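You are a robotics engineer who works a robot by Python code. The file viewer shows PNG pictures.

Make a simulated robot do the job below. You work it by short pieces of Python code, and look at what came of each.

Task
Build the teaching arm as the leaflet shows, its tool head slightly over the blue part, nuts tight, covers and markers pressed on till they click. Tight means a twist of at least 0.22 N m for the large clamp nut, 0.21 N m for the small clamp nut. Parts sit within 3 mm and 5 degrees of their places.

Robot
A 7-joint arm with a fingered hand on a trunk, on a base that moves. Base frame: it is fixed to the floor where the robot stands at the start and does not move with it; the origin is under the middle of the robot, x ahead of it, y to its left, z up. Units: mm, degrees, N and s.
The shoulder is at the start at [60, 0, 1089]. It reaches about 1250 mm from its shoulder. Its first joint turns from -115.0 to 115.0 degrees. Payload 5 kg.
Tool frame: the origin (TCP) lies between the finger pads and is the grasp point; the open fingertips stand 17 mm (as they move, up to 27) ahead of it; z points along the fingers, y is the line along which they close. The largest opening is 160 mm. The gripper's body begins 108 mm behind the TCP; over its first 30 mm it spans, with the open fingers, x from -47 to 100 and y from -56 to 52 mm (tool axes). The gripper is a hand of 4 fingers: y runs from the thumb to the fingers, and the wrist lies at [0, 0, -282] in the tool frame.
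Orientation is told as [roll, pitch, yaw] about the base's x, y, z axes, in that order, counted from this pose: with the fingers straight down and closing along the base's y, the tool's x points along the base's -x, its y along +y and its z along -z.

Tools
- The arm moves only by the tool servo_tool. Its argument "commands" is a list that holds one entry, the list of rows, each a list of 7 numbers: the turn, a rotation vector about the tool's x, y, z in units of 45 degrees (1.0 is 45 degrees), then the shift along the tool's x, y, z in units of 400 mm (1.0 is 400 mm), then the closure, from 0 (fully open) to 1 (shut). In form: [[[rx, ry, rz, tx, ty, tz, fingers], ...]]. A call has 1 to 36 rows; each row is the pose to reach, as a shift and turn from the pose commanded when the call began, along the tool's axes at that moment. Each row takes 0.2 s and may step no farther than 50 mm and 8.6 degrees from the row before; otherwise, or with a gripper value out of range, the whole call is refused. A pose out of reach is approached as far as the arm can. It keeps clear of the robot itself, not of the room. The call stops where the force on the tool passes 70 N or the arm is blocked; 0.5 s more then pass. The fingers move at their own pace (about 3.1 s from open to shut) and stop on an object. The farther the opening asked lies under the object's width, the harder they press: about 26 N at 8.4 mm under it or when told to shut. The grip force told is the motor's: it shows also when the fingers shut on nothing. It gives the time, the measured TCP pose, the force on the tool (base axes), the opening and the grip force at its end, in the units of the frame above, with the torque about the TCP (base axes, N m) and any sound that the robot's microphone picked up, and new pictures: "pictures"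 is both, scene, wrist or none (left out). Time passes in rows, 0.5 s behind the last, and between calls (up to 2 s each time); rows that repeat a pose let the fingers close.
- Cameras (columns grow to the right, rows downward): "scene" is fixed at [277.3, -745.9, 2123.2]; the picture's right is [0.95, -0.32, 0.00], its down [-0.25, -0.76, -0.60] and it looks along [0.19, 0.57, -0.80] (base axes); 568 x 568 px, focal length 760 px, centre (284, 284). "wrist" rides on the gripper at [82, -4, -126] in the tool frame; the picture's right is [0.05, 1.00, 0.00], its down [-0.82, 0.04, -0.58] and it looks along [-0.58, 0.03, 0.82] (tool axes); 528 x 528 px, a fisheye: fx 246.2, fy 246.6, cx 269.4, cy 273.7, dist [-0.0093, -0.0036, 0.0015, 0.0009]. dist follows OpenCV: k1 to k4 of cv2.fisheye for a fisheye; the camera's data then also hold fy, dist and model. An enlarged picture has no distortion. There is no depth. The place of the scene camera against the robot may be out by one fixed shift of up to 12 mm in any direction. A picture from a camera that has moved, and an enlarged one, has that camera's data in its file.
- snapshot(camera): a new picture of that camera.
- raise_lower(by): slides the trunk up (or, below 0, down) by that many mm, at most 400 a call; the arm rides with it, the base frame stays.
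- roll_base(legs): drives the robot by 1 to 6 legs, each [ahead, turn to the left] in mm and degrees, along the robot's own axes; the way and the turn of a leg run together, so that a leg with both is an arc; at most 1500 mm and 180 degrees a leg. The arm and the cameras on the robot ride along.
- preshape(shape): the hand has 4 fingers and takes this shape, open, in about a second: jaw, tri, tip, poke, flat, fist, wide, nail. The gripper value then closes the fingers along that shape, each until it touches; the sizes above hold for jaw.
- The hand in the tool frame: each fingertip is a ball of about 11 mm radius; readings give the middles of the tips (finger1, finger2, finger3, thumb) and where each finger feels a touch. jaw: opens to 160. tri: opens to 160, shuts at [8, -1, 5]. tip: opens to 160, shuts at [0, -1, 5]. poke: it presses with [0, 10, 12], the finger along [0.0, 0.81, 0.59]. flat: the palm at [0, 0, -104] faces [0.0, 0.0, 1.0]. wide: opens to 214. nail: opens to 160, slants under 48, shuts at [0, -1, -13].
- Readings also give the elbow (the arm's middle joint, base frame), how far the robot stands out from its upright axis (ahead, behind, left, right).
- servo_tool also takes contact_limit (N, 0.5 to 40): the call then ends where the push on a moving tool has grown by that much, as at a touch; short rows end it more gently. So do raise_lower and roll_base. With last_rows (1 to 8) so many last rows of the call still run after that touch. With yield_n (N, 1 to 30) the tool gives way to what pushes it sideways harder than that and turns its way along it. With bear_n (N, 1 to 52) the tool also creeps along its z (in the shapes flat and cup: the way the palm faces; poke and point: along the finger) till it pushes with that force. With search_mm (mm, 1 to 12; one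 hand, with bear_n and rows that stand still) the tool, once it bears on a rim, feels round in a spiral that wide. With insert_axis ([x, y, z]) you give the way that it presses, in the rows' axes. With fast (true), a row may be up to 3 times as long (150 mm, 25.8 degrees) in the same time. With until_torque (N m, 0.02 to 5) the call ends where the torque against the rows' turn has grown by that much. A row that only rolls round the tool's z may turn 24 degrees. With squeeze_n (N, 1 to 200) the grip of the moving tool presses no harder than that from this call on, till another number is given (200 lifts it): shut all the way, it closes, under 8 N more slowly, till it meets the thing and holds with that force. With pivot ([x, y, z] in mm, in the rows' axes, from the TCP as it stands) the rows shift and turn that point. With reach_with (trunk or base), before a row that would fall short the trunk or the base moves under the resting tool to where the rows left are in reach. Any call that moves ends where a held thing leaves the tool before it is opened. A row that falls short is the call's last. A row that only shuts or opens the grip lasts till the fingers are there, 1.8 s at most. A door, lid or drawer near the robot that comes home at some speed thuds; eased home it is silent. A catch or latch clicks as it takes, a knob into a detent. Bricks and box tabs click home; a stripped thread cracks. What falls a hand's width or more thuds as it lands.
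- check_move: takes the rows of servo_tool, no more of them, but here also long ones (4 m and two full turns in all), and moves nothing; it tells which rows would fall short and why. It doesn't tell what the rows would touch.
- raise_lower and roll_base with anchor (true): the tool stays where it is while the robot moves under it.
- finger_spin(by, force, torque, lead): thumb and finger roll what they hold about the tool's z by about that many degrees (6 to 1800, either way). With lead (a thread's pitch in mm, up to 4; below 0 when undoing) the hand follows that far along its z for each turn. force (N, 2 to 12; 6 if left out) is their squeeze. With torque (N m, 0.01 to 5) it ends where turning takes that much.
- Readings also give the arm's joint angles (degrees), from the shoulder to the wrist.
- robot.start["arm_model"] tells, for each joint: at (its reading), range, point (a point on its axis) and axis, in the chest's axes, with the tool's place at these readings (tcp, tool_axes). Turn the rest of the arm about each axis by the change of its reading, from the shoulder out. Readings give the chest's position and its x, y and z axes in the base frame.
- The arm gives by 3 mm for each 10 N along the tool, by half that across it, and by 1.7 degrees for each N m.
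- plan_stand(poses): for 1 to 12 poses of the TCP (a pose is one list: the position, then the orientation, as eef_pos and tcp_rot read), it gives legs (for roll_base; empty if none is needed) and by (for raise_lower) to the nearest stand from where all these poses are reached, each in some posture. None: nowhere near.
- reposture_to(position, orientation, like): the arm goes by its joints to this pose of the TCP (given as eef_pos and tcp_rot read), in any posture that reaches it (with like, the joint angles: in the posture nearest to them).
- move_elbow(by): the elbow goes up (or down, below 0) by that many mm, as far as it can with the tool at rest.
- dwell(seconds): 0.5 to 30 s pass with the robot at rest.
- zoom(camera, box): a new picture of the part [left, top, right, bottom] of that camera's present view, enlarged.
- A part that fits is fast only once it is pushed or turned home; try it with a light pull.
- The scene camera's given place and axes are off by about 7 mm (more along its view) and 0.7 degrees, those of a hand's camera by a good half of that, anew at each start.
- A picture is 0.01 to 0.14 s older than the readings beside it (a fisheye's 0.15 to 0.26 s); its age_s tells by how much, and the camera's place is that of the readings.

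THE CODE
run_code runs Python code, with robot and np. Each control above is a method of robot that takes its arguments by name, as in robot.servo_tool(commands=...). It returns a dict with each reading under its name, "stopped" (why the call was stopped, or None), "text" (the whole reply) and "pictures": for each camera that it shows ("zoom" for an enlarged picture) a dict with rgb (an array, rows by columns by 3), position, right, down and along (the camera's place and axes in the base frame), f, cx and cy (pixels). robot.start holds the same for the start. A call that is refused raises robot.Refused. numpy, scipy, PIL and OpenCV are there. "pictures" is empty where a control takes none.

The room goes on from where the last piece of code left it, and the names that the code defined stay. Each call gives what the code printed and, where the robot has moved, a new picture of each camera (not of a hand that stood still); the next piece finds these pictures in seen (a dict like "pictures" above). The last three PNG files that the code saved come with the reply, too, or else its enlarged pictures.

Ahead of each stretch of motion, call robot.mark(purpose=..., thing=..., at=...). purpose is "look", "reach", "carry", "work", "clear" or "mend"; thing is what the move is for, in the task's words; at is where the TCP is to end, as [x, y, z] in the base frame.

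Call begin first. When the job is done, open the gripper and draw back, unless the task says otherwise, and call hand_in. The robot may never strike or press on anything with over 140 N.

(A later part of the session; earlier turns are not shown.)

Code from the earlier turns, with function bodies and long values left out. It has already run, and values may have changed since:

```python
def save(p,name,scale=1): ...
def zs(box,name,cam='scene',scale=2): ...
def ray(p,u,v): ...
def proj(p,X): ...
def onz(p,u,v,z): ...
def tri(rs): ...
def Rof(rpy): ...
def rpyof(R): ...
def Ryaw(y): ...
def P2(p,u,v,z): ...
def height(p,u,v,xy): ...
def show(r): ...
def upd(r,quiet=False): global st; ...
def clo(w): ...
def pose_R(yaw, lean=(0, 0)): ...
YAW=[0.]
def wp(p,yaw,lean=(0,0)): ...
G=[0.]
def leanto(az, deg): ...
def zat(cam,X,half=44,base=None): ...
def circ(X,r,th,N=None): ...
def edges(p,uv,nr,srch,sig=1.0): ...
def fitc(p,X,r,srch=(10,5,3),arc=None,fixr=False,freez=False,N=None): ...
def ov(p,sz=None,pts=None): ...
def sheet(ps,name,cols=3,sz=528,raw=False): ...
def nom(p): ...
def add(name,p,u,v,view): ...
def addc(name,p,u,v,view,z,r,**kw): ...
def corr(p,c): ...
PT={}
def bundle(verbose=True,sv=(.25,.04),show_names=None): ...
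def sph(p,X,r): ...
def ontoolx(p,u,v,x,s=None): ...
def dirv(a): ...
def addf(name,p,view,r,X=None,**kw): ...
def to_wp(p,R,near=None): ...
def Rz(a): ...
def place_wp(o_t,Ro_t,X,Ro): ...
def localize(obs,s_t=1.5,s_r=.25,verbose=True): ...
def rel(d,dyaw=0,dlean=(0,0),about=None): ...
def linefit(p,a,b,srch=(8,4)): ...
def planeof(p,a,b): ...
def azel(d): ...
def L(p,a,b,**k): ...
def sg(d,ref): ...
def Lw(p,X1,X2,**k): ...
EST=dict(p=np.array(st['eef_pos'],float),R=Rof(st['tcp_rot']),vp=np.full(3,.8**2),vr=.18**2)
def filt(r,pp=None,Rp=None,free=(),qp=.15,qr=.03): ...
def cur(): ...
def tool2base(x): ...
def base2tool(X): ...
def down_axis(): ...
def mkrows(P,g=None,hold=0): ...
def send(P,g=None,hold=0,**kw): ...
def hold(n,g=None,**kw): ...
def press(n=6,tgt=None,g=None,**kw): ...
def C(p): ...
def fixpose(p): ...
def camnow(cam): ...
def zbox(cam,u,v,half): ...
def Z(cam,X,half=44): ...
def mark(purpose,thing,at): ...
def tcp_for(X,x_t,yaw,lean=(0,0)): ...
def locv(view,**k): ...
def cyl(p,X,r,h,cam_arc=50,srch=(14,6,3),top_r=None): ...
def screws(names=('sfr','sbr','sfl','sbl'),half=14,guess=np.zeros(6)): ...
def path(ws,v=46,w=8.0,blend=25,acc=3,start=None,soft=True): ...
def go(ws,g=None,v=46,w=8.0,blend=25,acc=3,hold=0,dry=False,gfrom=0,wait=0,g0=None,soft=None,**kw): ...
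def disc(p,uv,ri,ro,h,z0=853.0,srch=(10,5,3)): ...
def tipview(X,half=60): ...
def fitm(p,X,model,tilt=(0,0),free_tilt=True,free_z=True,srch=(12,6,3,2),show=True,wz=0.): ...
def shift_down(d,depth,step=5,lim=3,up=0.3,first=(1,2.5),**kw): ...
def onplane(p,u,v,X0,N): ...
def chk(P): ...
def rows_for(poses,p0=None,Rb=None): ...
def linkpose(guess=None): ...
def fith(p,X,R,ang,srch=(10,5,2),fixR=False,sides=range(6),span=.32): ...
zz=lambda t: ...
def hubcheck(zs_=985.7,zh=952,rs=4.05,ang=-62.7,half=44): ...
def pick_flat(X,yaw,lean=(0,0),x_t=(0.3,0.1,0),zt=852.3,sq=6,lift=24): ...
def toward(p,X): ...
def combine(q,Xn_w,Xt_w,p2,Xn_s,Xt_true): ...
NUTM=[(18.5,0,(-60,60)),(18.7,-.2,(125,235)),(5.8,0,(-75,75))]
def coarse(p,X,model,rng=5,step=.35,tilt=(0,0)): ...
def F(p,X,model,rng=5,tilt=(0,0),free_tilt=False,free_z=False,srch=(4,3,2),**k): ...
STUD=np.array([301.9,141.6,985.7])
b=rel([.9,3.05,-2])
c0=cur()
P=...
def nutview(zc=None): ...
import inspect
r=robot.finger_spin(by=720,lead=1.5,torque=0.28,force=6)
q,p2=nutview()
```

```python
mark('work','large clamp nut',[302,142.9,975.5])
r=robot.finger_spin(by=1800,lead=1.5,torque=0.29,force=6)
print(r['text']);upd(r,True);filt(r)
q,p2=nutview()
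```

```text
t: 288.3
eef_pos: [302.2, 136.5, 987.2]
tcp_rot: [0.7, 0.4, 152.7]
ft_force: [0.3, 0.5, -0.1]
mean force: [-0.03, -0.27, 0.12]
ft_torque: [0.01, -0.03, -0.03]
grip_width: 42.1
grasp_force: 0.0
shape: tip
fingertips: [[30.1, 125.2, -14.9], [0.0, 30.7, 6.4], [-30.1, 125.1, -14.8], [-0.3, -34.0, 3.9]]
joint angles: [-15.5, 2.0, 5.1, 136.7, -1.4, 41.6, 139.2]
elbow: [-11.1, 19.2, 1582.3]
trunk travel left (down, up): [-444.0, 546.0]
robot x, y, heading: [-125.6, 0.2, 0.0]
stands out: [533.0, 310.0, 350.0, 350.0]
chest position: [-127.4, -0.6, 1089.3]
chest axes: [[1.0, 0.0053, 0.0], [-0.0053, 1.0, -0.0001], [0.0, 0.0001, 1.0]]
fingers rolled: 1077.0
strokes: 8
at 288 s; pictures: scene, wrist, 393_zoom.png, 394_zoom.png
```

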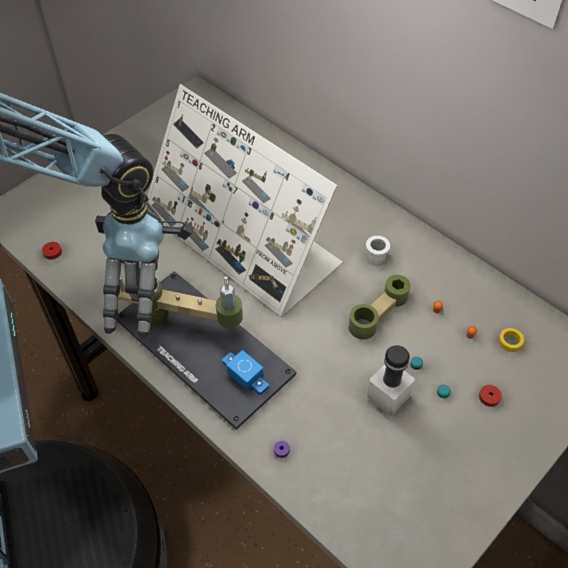

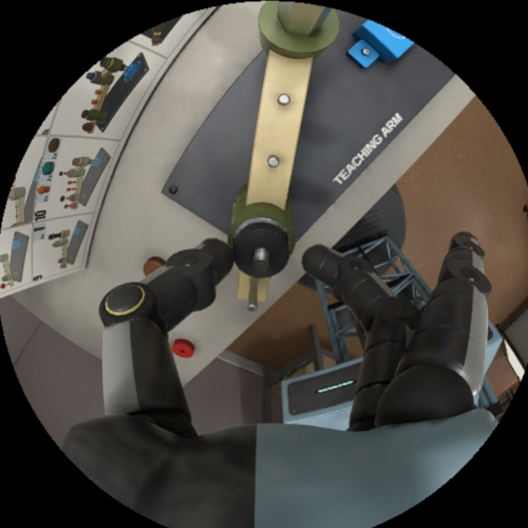

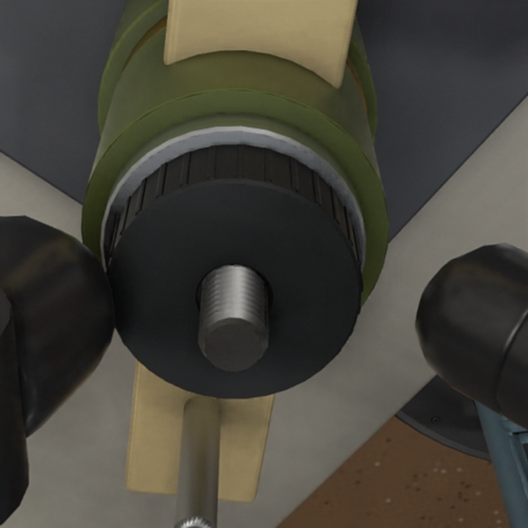

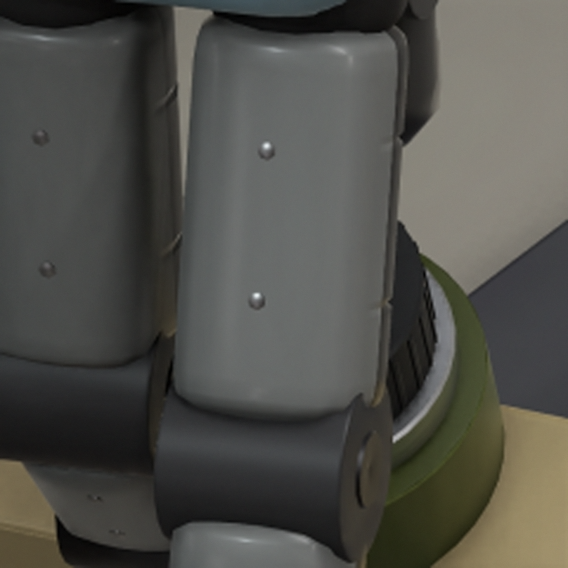

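```python
print(PT)
print(cur())
q=Z('wrist',[302,141.6,968],56)
Xn,_,_=F(q,[302,141.6,970.7],NUTM)
print(fitc(q,[302,141.6,985.7],4.2))
q2=Z('wrist',[375,95,945],90)
s1=Z('scene',[436,55,990],36)
s2=Z('scene',[432,-50,885],60)
import os,glob
print(os.getcwd(),sorted(glob.glob('*.png'))[-10:])
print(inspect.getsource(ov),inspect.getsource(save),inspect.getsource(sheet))
```

```text
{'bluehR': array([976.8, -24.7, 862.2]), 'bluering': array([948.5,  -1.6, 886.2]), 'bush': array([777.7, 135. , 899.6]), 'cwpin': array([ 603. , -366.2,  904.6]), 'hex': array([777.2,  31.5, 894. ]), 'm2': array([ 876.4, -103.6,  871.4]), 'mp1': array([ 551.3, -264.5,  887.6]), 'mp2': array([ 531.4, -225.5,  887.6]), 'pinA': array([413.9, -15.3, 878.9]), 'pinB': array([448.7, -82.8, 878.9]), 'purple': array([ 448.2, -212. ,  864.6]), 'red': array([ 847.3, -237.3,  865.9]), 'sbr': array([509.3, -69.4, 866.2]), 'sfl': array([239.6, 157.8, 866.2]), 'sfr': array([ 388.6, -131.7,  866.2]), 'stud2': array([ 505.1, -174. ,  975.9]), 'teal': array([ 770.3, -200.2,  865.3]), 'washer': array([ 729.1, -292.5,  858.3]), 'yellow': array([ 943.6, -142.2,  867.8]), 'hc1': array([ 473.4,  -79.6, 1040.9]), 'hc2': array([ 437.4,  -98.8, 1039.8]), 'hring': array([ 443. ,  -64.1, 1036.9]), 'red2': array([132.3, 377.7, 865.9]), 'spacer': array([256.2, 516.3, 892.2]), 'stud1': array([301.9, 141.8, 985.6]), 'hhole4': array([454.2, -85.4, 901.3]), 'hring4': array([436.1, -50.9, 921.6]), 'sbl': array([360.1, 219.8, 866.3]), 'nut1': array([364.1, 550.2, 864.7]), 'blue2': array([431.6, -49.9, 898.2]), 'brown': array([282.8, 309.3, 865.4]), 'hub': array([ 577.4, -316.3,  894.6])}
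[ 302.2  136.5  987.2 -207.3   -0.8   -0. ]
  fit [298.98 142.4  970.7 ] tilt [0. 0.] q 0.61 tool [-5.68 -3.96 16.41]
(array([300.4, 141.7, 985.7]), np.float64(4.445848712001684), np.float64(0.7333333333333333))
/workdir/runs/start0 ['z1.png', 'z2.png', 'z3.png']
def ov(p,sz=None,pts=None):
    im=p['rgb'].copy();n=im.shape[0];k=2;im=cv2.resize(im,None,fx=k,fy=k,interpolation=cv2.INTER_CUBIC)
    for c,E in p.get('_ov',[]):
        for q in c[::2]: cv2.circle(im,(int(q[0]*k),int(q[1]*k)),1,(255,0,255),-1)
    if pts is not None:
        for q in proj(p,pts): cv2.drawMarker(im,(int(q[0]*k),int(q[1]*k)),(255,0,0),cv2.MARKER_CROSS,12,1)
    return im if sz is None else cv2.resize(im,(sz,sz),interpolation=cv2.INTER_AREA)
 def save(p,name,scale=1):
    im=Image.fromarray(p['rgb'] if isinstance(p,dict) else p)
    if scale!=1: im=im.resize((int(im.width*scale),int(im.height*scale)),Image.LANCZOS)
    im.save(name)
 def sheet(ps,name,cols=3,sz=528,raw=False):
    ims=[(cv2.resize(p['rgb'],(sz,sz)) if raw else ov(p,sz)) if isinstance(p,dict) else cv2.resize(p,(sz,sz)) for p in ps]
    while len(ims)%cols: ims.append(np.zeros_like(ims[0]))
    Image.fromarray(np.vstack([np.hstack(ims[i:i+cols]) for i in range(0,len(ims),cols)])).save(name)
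at 288 s; pictures: 397_zoom.png, 398_zoom.png, 399_zoom.png
```

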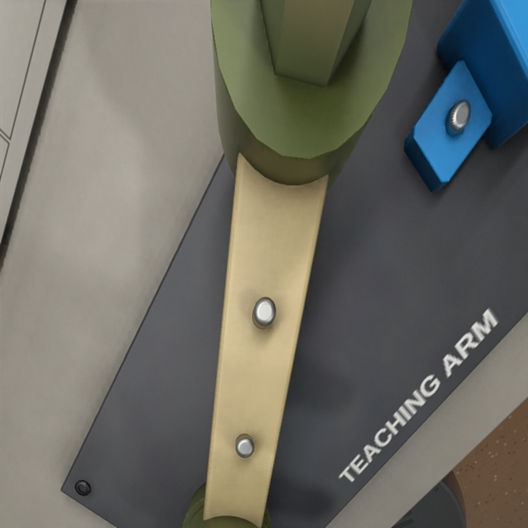

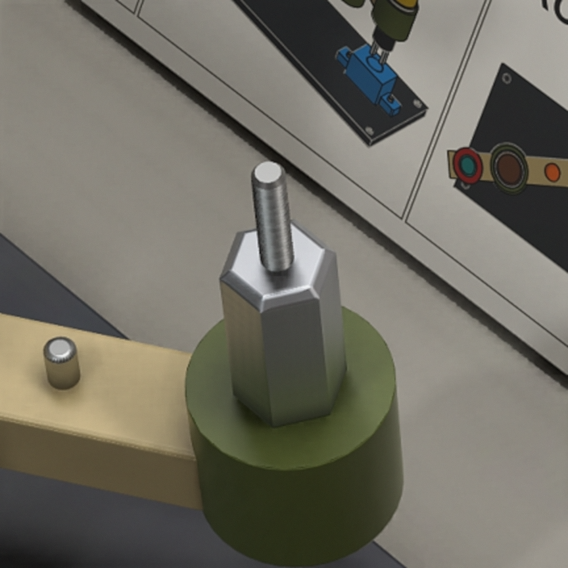

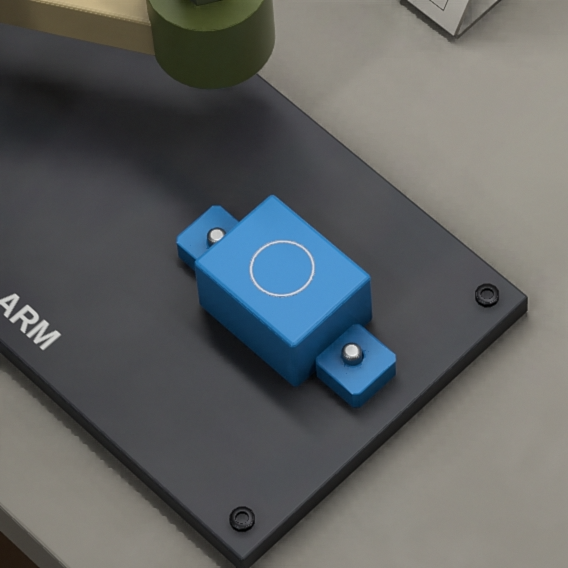

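```python
print(onz(s2,(282.5,268),898.2), onz(s2,(217,236),878.9),onz(s2,(352,351.5),878.9),onz(s2,(486.5,293.5),866.2),onz(s2,(241.5,517),866.2))
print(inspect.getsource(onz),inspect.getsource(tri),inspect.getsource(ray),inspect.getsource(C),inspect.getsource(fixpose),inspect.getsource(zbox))
print('mp2',tri([ray(q2,(264.5,312)),ray(s1,(61,348))]))
print('pinA',tri([ray(q2,(460,118)),ray(s2,(217,236))]))
print('stud2',onz(s1,(268,172.5),1034))
print('hub2',fitc(s1,[436.5,55,951.5],24.9,arc=(140,420)))
sheet([q,s1],'z1.png',2)
```

```text
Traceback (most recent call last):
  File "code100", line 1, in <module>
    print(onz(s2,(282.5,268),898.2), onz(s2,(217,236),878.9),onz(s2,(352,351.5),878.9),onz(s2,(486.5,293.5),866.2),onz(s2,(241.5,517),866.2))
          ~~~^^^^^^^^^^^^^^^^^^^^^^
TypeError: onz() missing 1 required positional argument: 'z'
at 288 s; pictures: none, as the robot has not moved
```

```python
print(onz(s2,282.5,268,898.2), onz(s2,217,236,878.9),onz(s2,352,351.5,878.9),onz(s2,486.5,293.5,866.2),onz(s2,241.5,517,866.2))
print('mp2',tri([ray(q2,264.5,312),ray(s1,61,348)]))
print('pinA',tri([ray(q2,460,118),ray(s2,217,236)]))
print('stud2',onz(s1,268,172.5,1034))
print('hub2',fitc(s1,[436.5,55,951.5],24.9,arc=(140,420)))
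print(onz(q2,245,447,946),onz(q2,264.5,312,946),onz(q2,82.5,487,866.2))
Xn=F(q,[301.5,141.6,970.7],[(18.5,0,(-60,60)),(18.7,-.2,(125,235))],free_z=True)
Xh=F(q,[301.5,141.6,953.2],[(24.85,0,(-80,80))],rng=3)
sheet([q,s1],'z1.png',2)
```

```text
[431.6 -49.8 898.2] [413.9 -16.  878.9] [448.7 -83.4 878.9] [509.2 -69.  866.2] [ 388.6 -131.1  866.2]
mp2 (array([386.8,  85.6, 947.4]), [0.4, 0.4])
pinA (array([413.5, -16.2, 879.3]), [0.3, 0.3])
stud2 [ 435.6   54.9 1034. ]
hub2 (array([435.6,  55.1, 951.5]), np.float64(25.012746013092915), np.float64(0.8631578947368421))
[349.4 109.6 946. ] [386.4  85.5 946. ] [360.3 220.1 866.2]
  fit [303.61 140.09 967.38] tilt [0. 0.] q 0.55 tool [-0.53 -4.08 19.77]
  fit [300.74 141.57 953.2 ] tilt [0. 0.] q 0.75 tool [-3.86 -4.26 33.92]
at 288 s; pictures: z1.png
```

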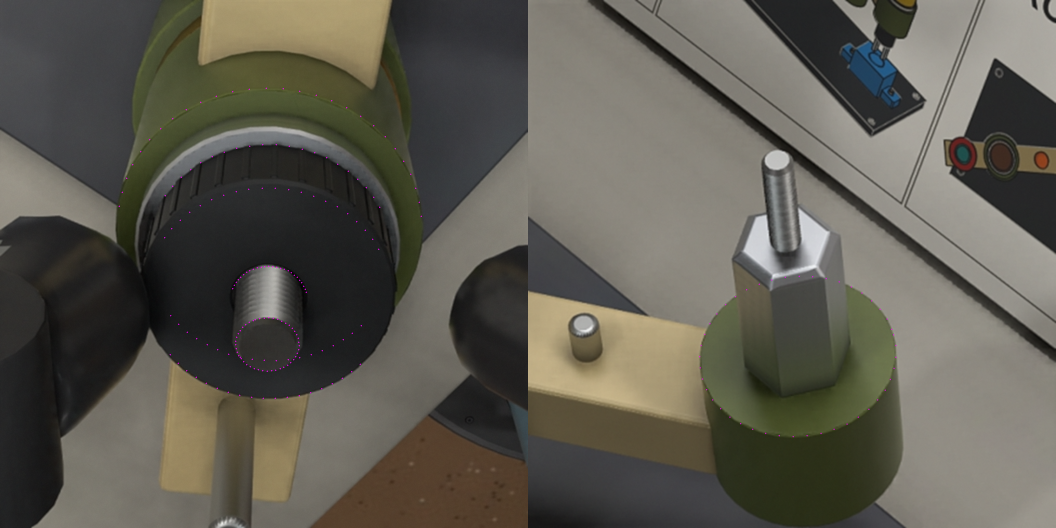

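```python
PT.update(stud2=np.array([435.6,55.0,1034.]),mp1=np.array([349.6,109.6,946.5]),mp2=np.array([386.6,85.6,946.5]))
YAW[0]=-207.3;G[0]=clo(42.1)
# nut place as seen from the hand (relative), so the pose noise drops out
Xc=np.array([300.8,141.6,970.7])
e=tcp_for([Xc[0],Xc[1],971.8],(-0.4,0.2,0),-174,(0,0))
mark('reach','large clamp nut',e)
a=e.copy();a[2]=985;a[3]=-190
r=go([a,e],g=clo(52),v=8,w=8,blend=3,acc=1,contact_limit=4)
q,p2=nutview()
```

```text
t 289.9 pos [303.1, 141.8, 970.6] rot [0.0, -0.1, -173.8] F [0.7, 0.2, 0.4] T [0.01, -0.01, -0.02] w 51.6 gf 0.0 stopped None
    fingertips: [[30.1, 125.2, -14.9], [-0.3, 36.8, 6.3], [-30.1, 125.1, -14.8], [0.2, -37.8, 3.7]]
    joint angles: [-14.4, 3.7, 6.4, 137.5, -0.6, 39.0, 105.5]
    joints allow a turn about the tool's z of: [60.0, -280.0]
   est [302.16 141.82 971.19] innov [ 1.92 -0.04 -1.2 ] [-0.01  0.1   0.2 ]
at 290 s; pictures: scene, wrist, 401_zoom.png, 402_zoom.png
```

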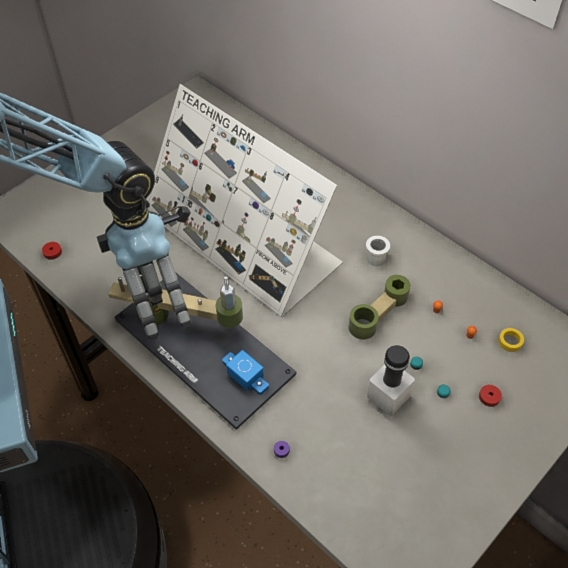

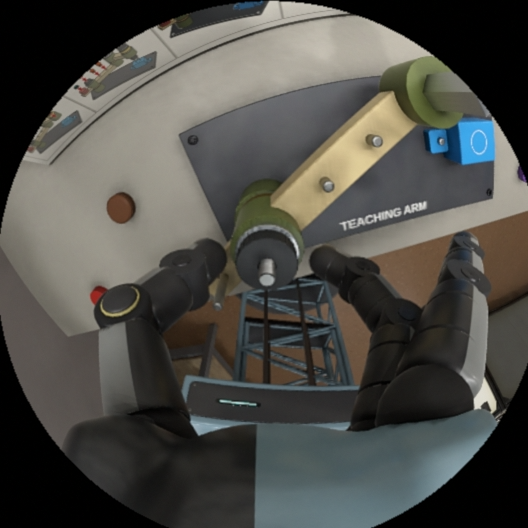

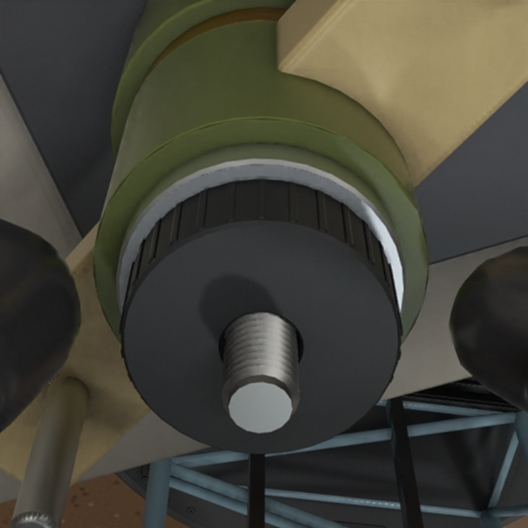

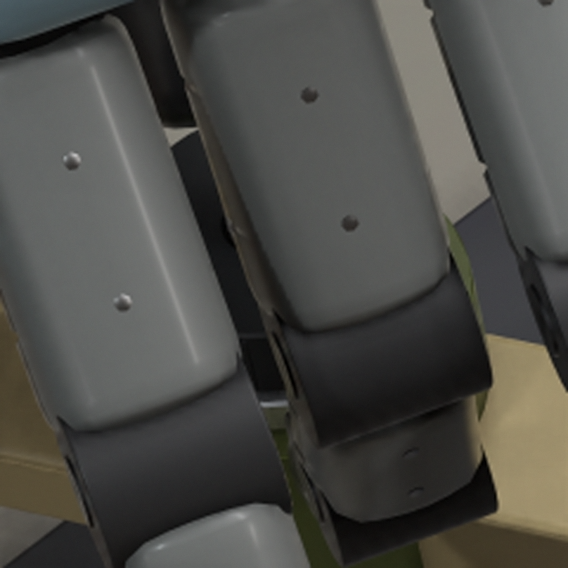

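```python
Xh=F(q,[301.5,141.6,953.2],[(24.85,0,(-80,80))],rng=3)
Xn=F(q,[301.5,141.6,970.7],[(18.5,0,(-60,60)),(18.7,-.2,(125,235))],rng=3)
print(fitc(q,[301.5,141.6,985.7],3.8,srch=(8,4,2)))
sheet([q],'z1.png',1)
```

```text
fit [300.31 141.96 953.2 ] tilt [0. 0.] q 0.87 tool [-1.81 -0.34 17.99]
  fit [298.15 142.07 970.7 ] tilt [0. 0.] q 0.36 tool [-3.96 -0.68  0.49]
(array([300.4, 141.6, 985.7]), np.float64(4.02510536571788), np.float64(0.525))
at 290 s; pictures: z1.png
```

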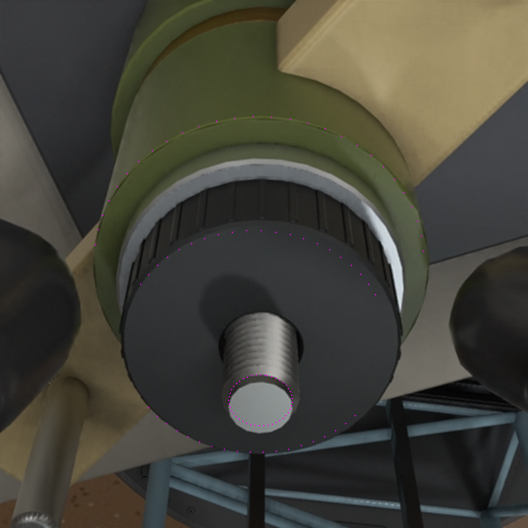

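```python
mark('work','large clamp nut',cur())
r=send([rel([-.7,0,0])]*2,1.0,squeeze_n=15)
c=cur()
P=[c+[0,0,0,-1.5*(i+1),0,0] for i in range(30)]
r=send(P,1.0,until_torque=0.28)
print(cur())
```

```text
t 291.9 pos [301.9, 142.2, 970.0] rot [0.2, -0.2, -174.0] F [-0.2, -0.3, 1.0] T [-0.1, 0.0, 0.05] w 31.2 gf 15.0 stopped None
    fingertips: [[30.5, 105.5, -0.7], [0.4, 24.0, 6.6], [-29.9, 105.7, -1.5], [0.1, -27.7, 4.3]]
    touch: [-, [0.5, 18.0, 7.5], -, [0.9, -18.4, 3.7]]
    joint angles: [-14.5, 3.6, 6.5, 137.5, -0.9, 39.1, 106.0]
    joints allow a turn about the tool's z of: [60.0, -280.0]
   est [301.61 141.95 970.77] innov [ 0.44  0.38 -1.19] [-0.21  0.13 -0.1 ]
t 297.1 pos [301.8, 142.0, 970.1] rot [0.2, -0.1, 169.9] F [0.4, -0.3, 0.4] T [-0.07, 0.0, 0.17] w 30.5 gf 15.3 stopped stopped in row 12: the torque grew by the amount asked; the commanded pose is now the measured one
    fingertips: [[30.1, 95.4, 3.8], [0.4, 24.0, 6.6], [-29.7, 95.1, 3.5], [0.1, -27.7, 4.3]]
    touch: [-, [-0.9, 17.9, 6.1], -, [2.3, -18.5, 4.4]]
    joint angles: [-15.3, 3.5, 5.6, 137.6, -0.7, 39.1, 122.0]
    joints allow a turn about the tool's z of: [50.0, -290.0]
    stopped in row 12: the torque grew by the amount asked; the commanded pose is now the measured one
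   est [301.67 141.97 970.1 ] innov [ 0.19  0.05 -0.67] [-0.1   0.04 -0.01]
[ 301.7  142.   970.1 -190.1   -0.1    0.1]
at 297 s; pictures: scene, wrist
```

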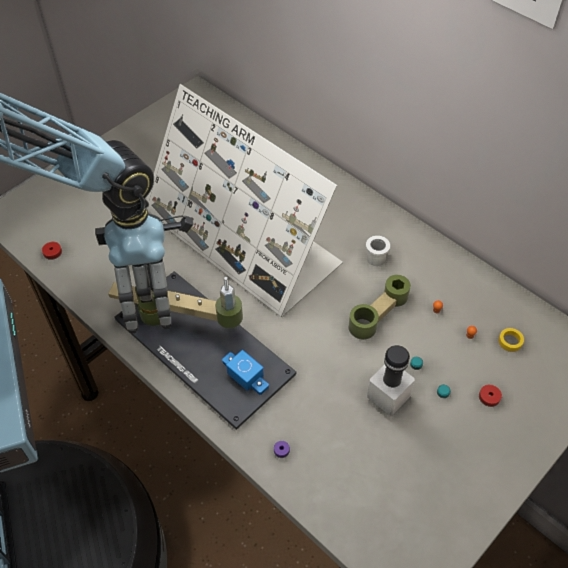

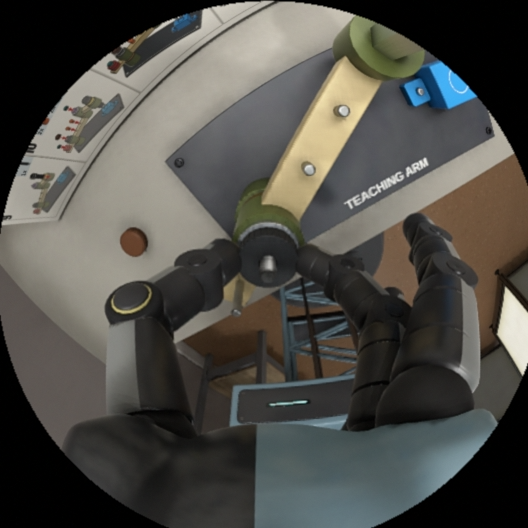

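```python
qa=Z('wrist',[302,141.6,965],50)
r=robot.dwell(seconds=0.5);show(r)
t0=r['ft_torque'][2]
c=cur()
P=[c+[0,0,0,-1.5*(i+1),0,0] for i in range(20)]
r=send(P,1.0,until_torque=round(max(0.1,0.33-t0),2))
qb=Z('wrist',[302,141.6,965],50)
print(cur())
```

```text
t 297.6 pos [301.8, 142.0, 970.1] rot [0.2, -0.1, 169.8] F [0.0, 0.4, 0.7] T [-0.01, 0.01, 0.23] w 30.5 gf 15.0 stopped None
    mean force: [0.15, 0.64, -0.03]
    fingertips: [[30.1, 95.4, 3.8], [0.4, 24.0, 6.6], [-29.7, 95.1, 3.5], [0.1, -27.7, 4.3]]
    touch: [-, [-0.5, 17.4, 5.8], -, [2.0, -17.4, 4.1]]
    joint angles: [-15.3, 3.5, 5.6, 137.6, -0.7, 39.1, 122.0]
t 298.8 pos [301.8, 142.1, 970.1] rot [0.3, 0.1, 166.9] F [-0.4, -0.1, -0.3] T [0.01, -0.04, 0.21] w 30.5 gf 14.4 stopped stopped in row 4: the torque grew by the amount asked; the commanded pose is now the measured one
    fingertips: [[30.1, 95.4, 3.8], [0.4, 24.0, 6.6], [-29.7, 95.1, 3.5], [0.1, -27.7, 4.3]]
    touch: [-, [-0.5, 17.7, 6.2], -, [2.4, -18.5, 3.6]]
    joint angles: [-15.6, 3.6, 5.5, 137.5, -1.1, 39.1, 125.3]
    joints allow a turn about the tool's z of: [40.0, -300.0]
    stopped in row 4: the torque grew by the amount asked; the commanded pose is now the measured one
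   est [301.7 142.  970.1] innov [ 0.13  0.13 -0.  ] [-0.21 -0.13 -0.  ]
[ 301.7  142.   970.1 -193.1   -0.2    0.1]
at 299 s; pictures: scene, wrist, 407_zoom.png, 410_zoom.png
```

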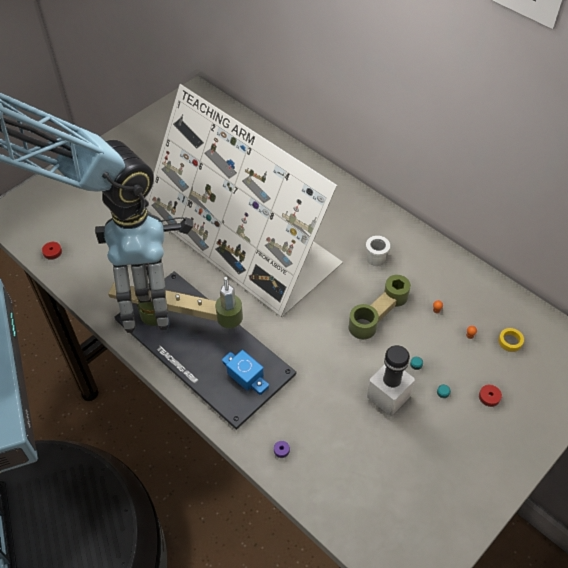

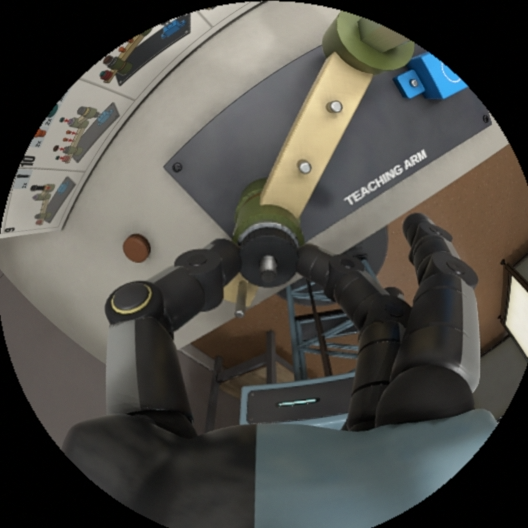

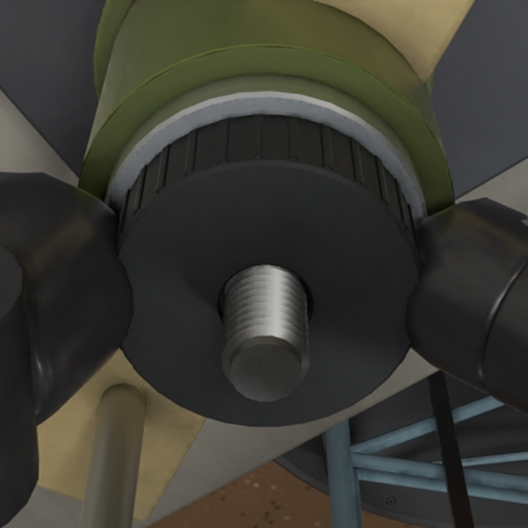

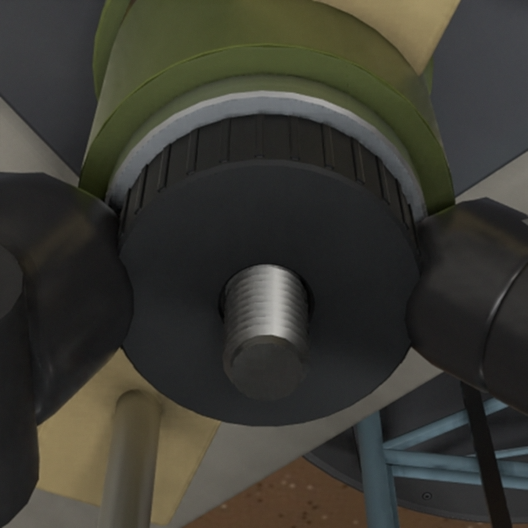

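```python
c=cur()
P=[c+[0,0,0,-1.33*(i+1),0,0] for i in range(6)]
r=send(P,1.0,until_torque=0.3)
qc=Z('wrist',[302,141.6,965],50)
T=[r['ft_torque'][2]]+[robot.dwell(seconds=0.5)['ft_torque'][2] for i in range(3)]
print(T,np.mean(T))
```

```text
t 301.2 pos [301.7, 142.2, 970.0] rot [0.2, 0.4, 159.1] F [0.7, -0.6, 0.8] T [-0.04, -0.03, 0.37] w 30.5 gf 14.8 stopped None
    fingertips: [[30.1, 95.4, 3.8], [0.4, 24.0, 6.6], [-29.7, 95.1, 3.5], [0.1, -27.7, 4.3]]
    touch: [-, [-0.7, 17.4, 6.1], -, [1.6, -17.5, 4.0]]
    joint angles: [-16.0, 3.4, 5.1, 137.7, -1.0, 38.8, 133.1]
    joints allow a turn about the tool's z of: [40.0, -310.0]
   est [301.7  142.04 970.05] innov [ 0.   0.2 -0.1] [-0.17 -0.38  0.18]
[0.37, 0.36, 0.34, 0.36] 0.35750000000000004
at 303 s; pictures: scene, wrist, 413_zoom.png
```

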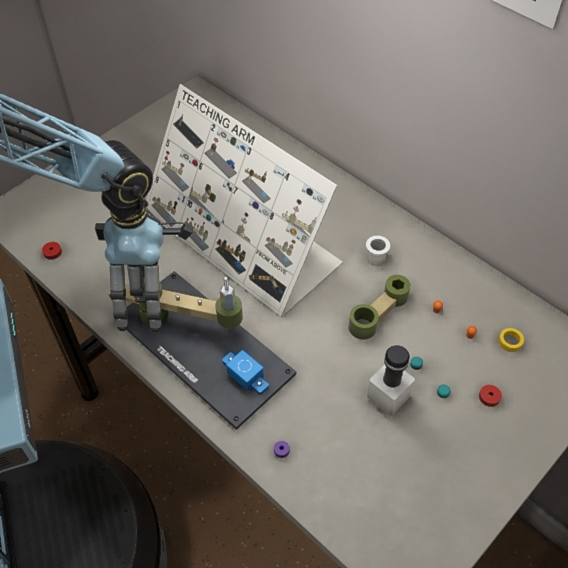

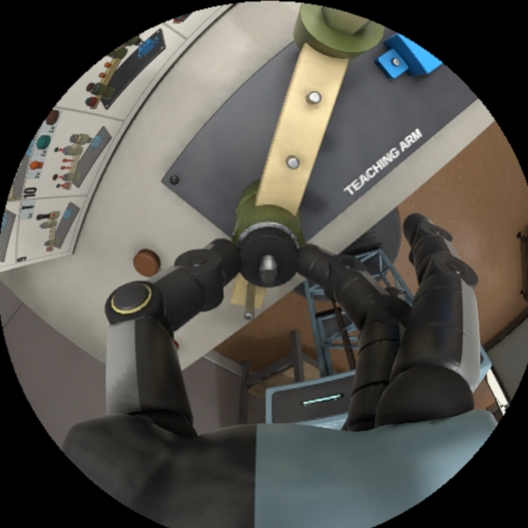

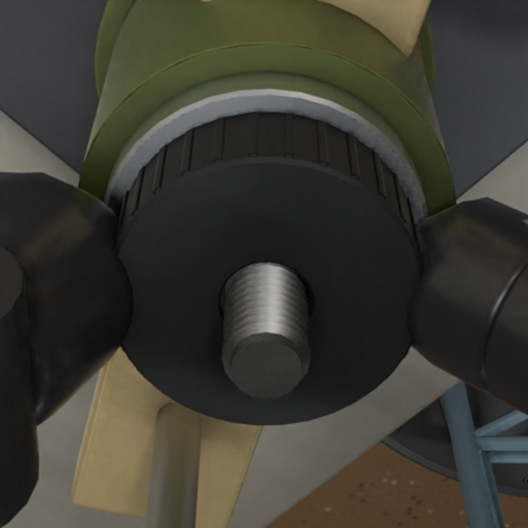

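```python
qp=Z('wrist',[255,172,955],30)
l1=C(zbox('scene',200,185,60))
l2=C(zbox('scene',265,245,60))
```

```text
at 303 s; pictures: 418_zoom.png, 419_zoom.png, 420_zoom.png
```

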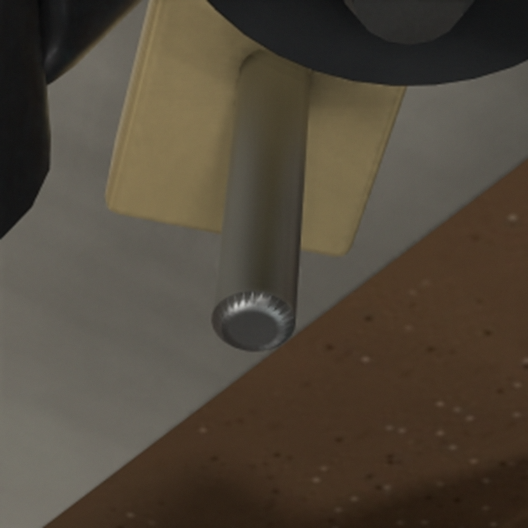

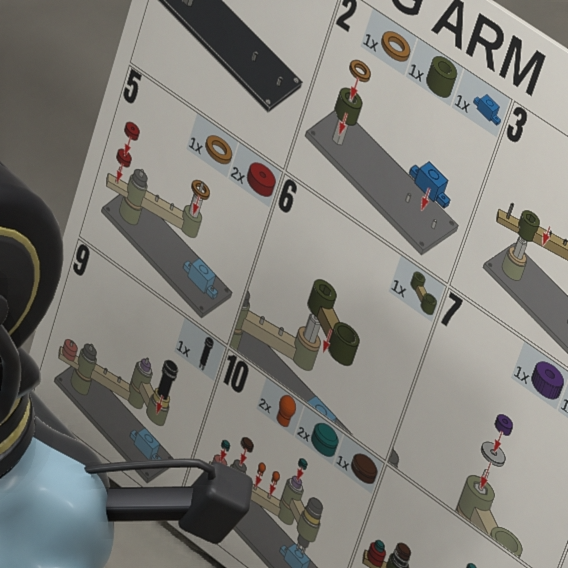

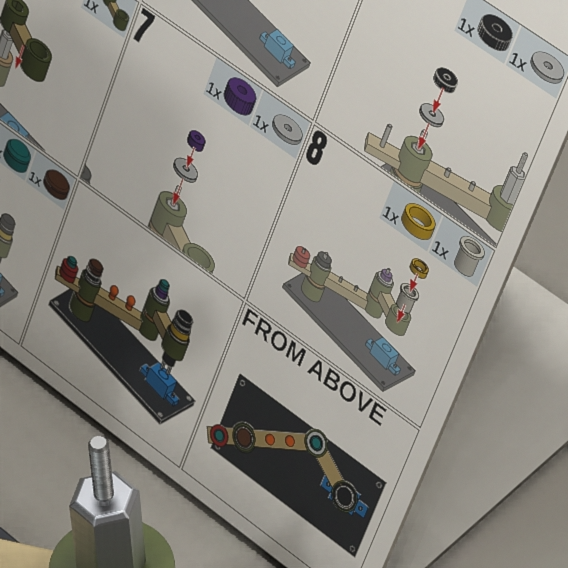

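```python
rayP1=ray(qp,254,329)
c=cur()
mark('clear','large clamp nut',c+[0,0,40,0,0,0])
r=hold(1,clo(58),squeeze_n=8)
R2=np.array([132.6,377.5,865.8])
mark('reach','red disc',[R2[0],R2[1],869])
e=tcp_for([R2[0],R2[1],895],(-0.5,0.5,0),-80)
ws=[c+[0,0,48,8,0,0],wp([215,265,1020],-140),wp([e[0],e[1],950],-88),e]
P=go(ws,g=clo(58),blend=14,dry=True)
print(np.round(P,0))
```

```text
t 304.4 pos [301.5, 142.4, 969.9] rot [0.1, 0.4, 158.4] F [0.0, 0.1, -0.9] T [-0.01, -0.02, 0.02] w 57.0 gf 0.0 stopped None
    mean force: [0.25, -0.16, 0.21]
    fingertips: [[29.5, 124.6, -15.5], [-0.1, 38.2, 8.0], [-30.3, 122.8, -11.8], [0.2, -41.6, 4.1]]
    joint angles: [-16.0, 3.4, 5.1, 137.7, -0.9, 38.8, 133.6]
    joints allow a turn about the tool's z of: [40.0, -310.0]
21 every row is in reach
[[ 302.  142.  985. -199.   -0.   -0.]
 [ 301.  144. 1010. -194.   -0.   -0.]
 [ 290.  158. 1018. -186.   -0.   -0.]
 [ 278.  176. 1019. -179.   -0.   -0.]
 [ 266.  193. 1019. -171.   -0.   -0.]
 [ 253.  211. 1019. -163.   -0.   -0.]
 [ 241.  228. 1019. -156.   -0.   -0.]
 [ 229.  246. 1020. -148.   -0.   -0.]
 [ 216.  263. 1019. -141.   -0.   -0.]
 [ 204.  280. 1011. -133.   -0.   -0.]
 [ 192.  296. 1001. -126.    0.    0.]
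 [ 180.  313.  990. -118.    0.    0.]
 [ 168.  329.  980. -111.    0.    0.]
 [ 156.  345.  970. -103.    0.    0.]
 [ 144.  362.  960.  -95.    0.    0.]
 [ 133.  376.  944.  -88.    0.    0.]
 [ 132.  378.  917.  -83.    0.    0.]
 [ 132.  378.  902.  -81.    0.    0.]
 [ 132.  378.  897.  -80.    0.    0.]
 [ 132.  378.  895.  -80.    0.    0.]
 [ 132.  378.  895.  -80.    0.    0.]]
at 304 s; pictures: scene, wrist
```

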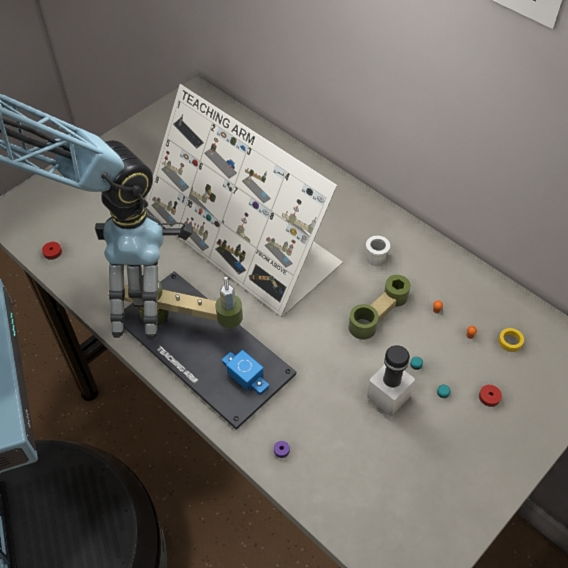

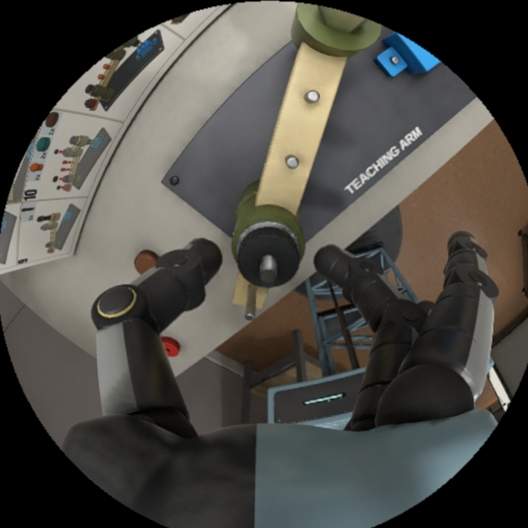

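```python
r=send(P,clo(58))
r=robot.dwell(seconds=0.6);upd(r,True);filt(r,EST['p'],EST['R'])
RED=[(21,0,(-70,70)),(21,-.2,(115,245)),(4.4,0,(0,360))]
q=Z('wrist',R2,40)
Xr,_,_=F(q,R2,RED,rng=4)
print(fitc(q,Xr,21),fitc(q,Xr,4.4,srch=(4,2)))
sp=Z('scene',[255,172,950],18)
sheet([q,sp],'z1.png',2)
```

```text
t 309.1 pos [133.9, 378.7, 895.3] rot [-0.1, -0.1, -80.6] F [0.1, -0.2, -0.8] T [-0.04, 0.01, 0.0] w 57.0 gf 0.1 stopped None
    fingertips: [[29.5, 124.6, -15.5], [-0.1, 38.2, 8.0], [-29.8, 124.8, -15.4], [0.2, -41.6, 4.1]]
    joint angles: [-38.9, 16.2, 25.1, 136.3, -13.8, 29.8, 66.1]
    joints allow a turn about the tool's z of: [130.0, -290.0]
   est [132.78 378.23 895.15] innov [1.88 0.79 0.3 ] [-0.12  0.08 -0.6 ]
   est [133.09 378.37 895.27] innov [1.02 0.47 0.35] [-0.07 -0.04 -0.45]
  fit [132.31 377.91 865.8 ] tilt [0. 0.] q 0.58 tool [-0.3  -0.84 29.47]
(array([132.3, 378. , 865.8]), np.float64(19.8487318538064), np.float64(0.9416666666666667)) (array([132.3, 377.9, 865.8]), np.float64(4.349899953934291), np.float64(1.0))
at 310 s; pictures: scene, wrist, z1.png
```

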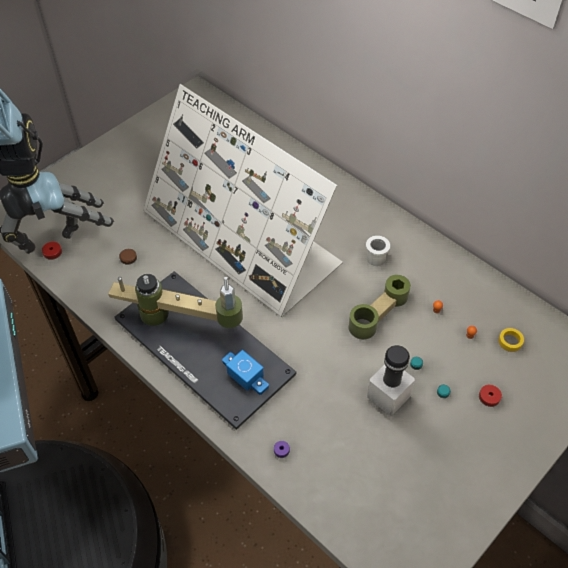

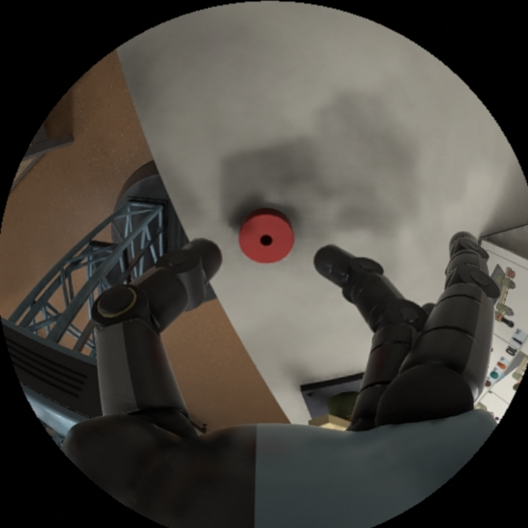

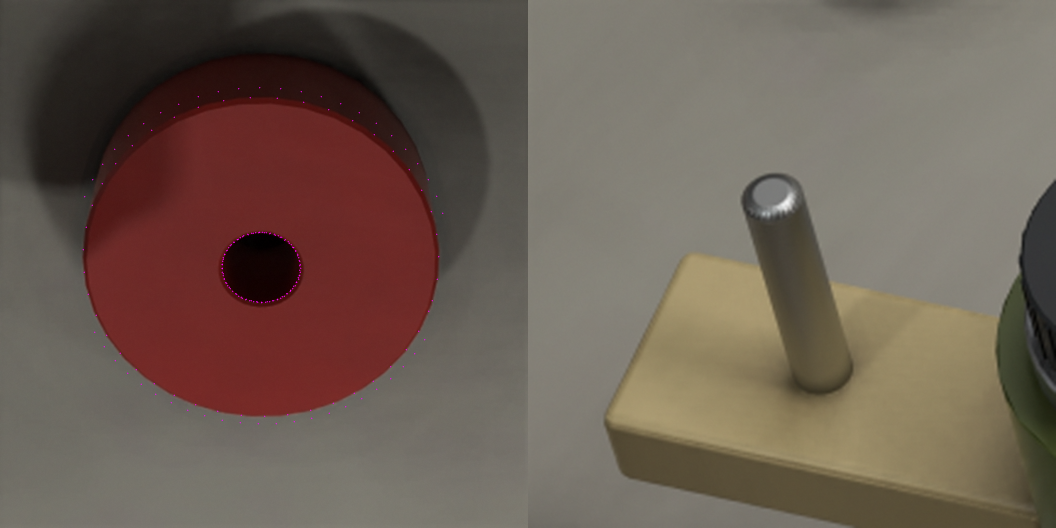

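```python
k=568/528
Xp,e_=tri([rayP1,ray(sp,243*k,192*k)]);print('pin top',Xp,e_)
print('pin base',onz(sp,293*k,367*k,925),onz(sp,243*k,192*k,963))
RED=[(19.85,0,(-70,70)),(20.1,-.2,(115,245)),(4.35,0,(0,360))]
e=tcp_for([Xr[0],Xr[1],869.0],(-0.5,0.3,0),-80)
r=go([e],v=8,acc=1,blend=0,contact_limit=3,g=clo(50))
if not r['stopped']:
    r=hold(2,1.0,squeeze_n=10)
q=Z('wrist',tool2base([0,0,6]),50)
Xd,_,_=F(q,tool2base([-.5,.5,3.2]),RED,rng=3,free_z=True)
```

```text
pin top [255.2 172.6 964.5] [0.1, 0.1]
pin base [255.  173.8 925. ] [255.2 174.  963. ]
t 311.1 pos [131.9, 380.1, 870.0] rot [-0.1, -0.2, -80.1] F [0.4, 0.3, 0.0] T [-0.01, 0.01, 0.0] w 50.7 gf 0.0 stopped None
    fingertips: [[30.1, 125.3, -15.3], [0.2, 36.0, 6.5], [-29.8, 124.8, -15.4], [0.5, -38.1, 3.9]]
    joint angles: [-41.1, 19.3, 22.9, 137.0, -16.9, 26.3, 68.7]
    joints allow a turn about the tool's z of: [140.0, -290.0]
   est [131.92 378.8  869.28] innov [-0.03  1.75  1.  ] [-0.21  0.06 -0.1 ]
t 312.9 pos [131.9, 380.2, 869.7] rot [0.0, -0.2, -80.1] F [-0.3, 0.2, 0.3] T [0.0, 0.0, -0.04] w 34.5 gf 9.9 stopped None
    mean force: [-0.02, 0.01, 0.1]
    fingertips: [[30.2, 107.0, -1.2], [0.2, 25.9, 6.2], [-30.0, 108.7, -1.9], [0.3, -29.8, 4.5]]
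    touch: [-, [0.7, 17.7, 6.2], -, [-0.4, -19.7, 5.0]]
    joint angles: [-41.2, 19.3, 22.9, 137.0, -17.0, 26.2, 68.7]
    joints allow a turn about the tool's z of: [140.0, -290.0]
  fit [132.22 378.42 866.51] tilt [0. 0.] q 0.99 tool [-0.42  0.23  2.76]
at 313 s; pictures: scene, wrist, 431_zoom.png
```

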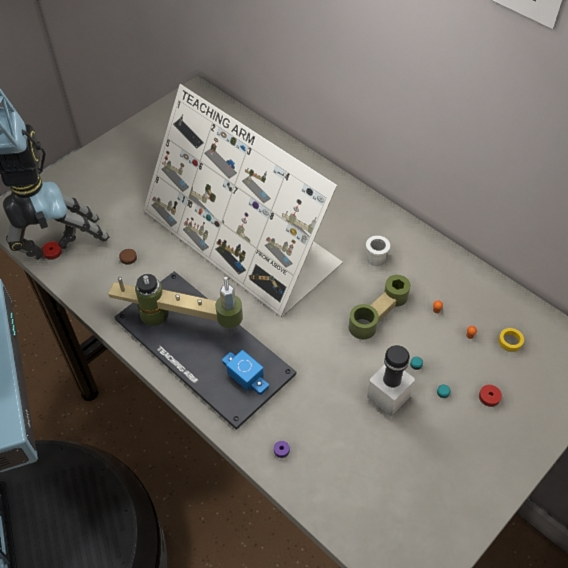

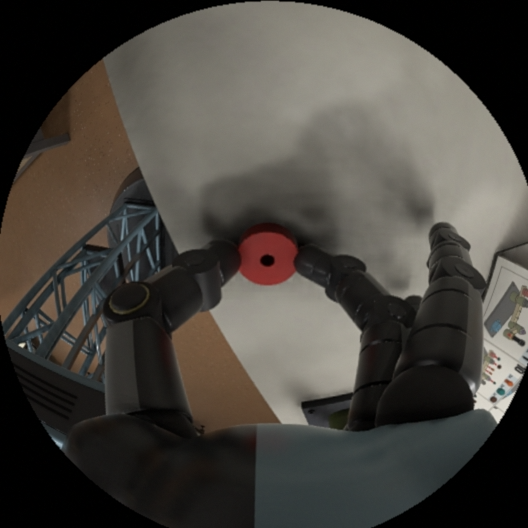

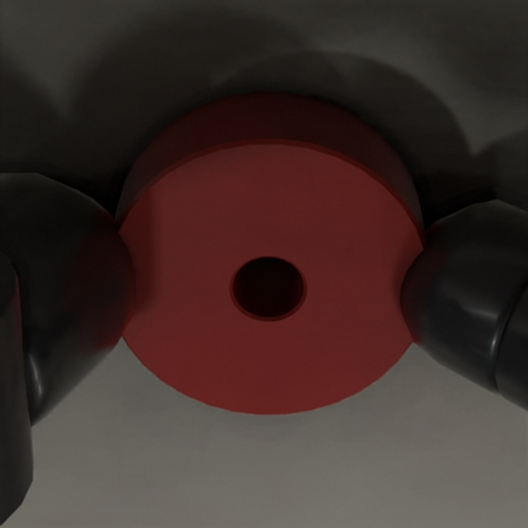

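```python
CW=onz(sp,243*k,192*k,964.9);print(CW)
c=cur();xt=base2tool(Xd)
e=tcp_for([CW[0],CW[1],CW[2]+8+13.5],xt,-45)
mark('carry','red disc',[e[0],e[1],944])
ws=[c+[0,0,45,0,0,0],wp([200,265,1003],-58),wp([e[0],e[1],1003],-45),e]
r=go(ws,blend=14)
r=robot.dwell(seconds=0.8);upd(r,True);filt(r,EST['p'],EST['R'])
q=Z('wrist',tool2base([0,0,14]),80)
p2=Z('scene',tool2base([0,0,14]),20)
Xd_w,tl,_=F(q,tool2base(xt),RED,rng=2,free_z=True,free_tilt=True)
Xd_s,tl2,_=F(p2,tool2base(xt),[(19.85,0,(-40,40)),(20.1,-.2,(150,250)),(4.35,0,(0,360))],rng=4)
sheet([q,p2],'z1.png',2,sz=700)
```

```text
[255.2 172.4 964.9]
t 315.4 pos [255.6, 172.2, 989.7] rot [0.1, 0.1, -45.3] F [0.4, 0.1, -1.2] T [0.02, 0.03, -0.01] w 34.2 gf 10.0 stopped None
    fingertips: [[29.5, 96.6, 4.0], [0.2, 25.9, 6.2], [-30.7, 97.7, 4.0], [0.3, -29.8, 4.5]]
    touch: [-, [-0.2, 18.6, 6.2], -, [-0.7, -19.5, 5.3]]
    joint angles: [-12.3, -1.6, 15.1, 140.4, 0.8, 41.1, -17.6]
    joints allow a turn about the tool's z of: [190.0, -150.0]
   est [255.07 172.42 989.37] innov [ 0.86 -0.36  0.54] [ 0.14 -0.   -0.3 ]
   est [255.2  172.38 989.47] innov [ 0.43 -0.12  0.33] [ 0.04 -0.07 -0.23]
  fit [256.76 171.21 984.88] tilt [0.57 0.25] q 1.0 tool [-1.93  0.27  4.59]
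  fit [254.95 169.23 986.71] tilt [0. 0.] q 0.97 tool [-2.05 -2.41  2.76]
at 316 s; pictures: scene, wrist, z1.png
```

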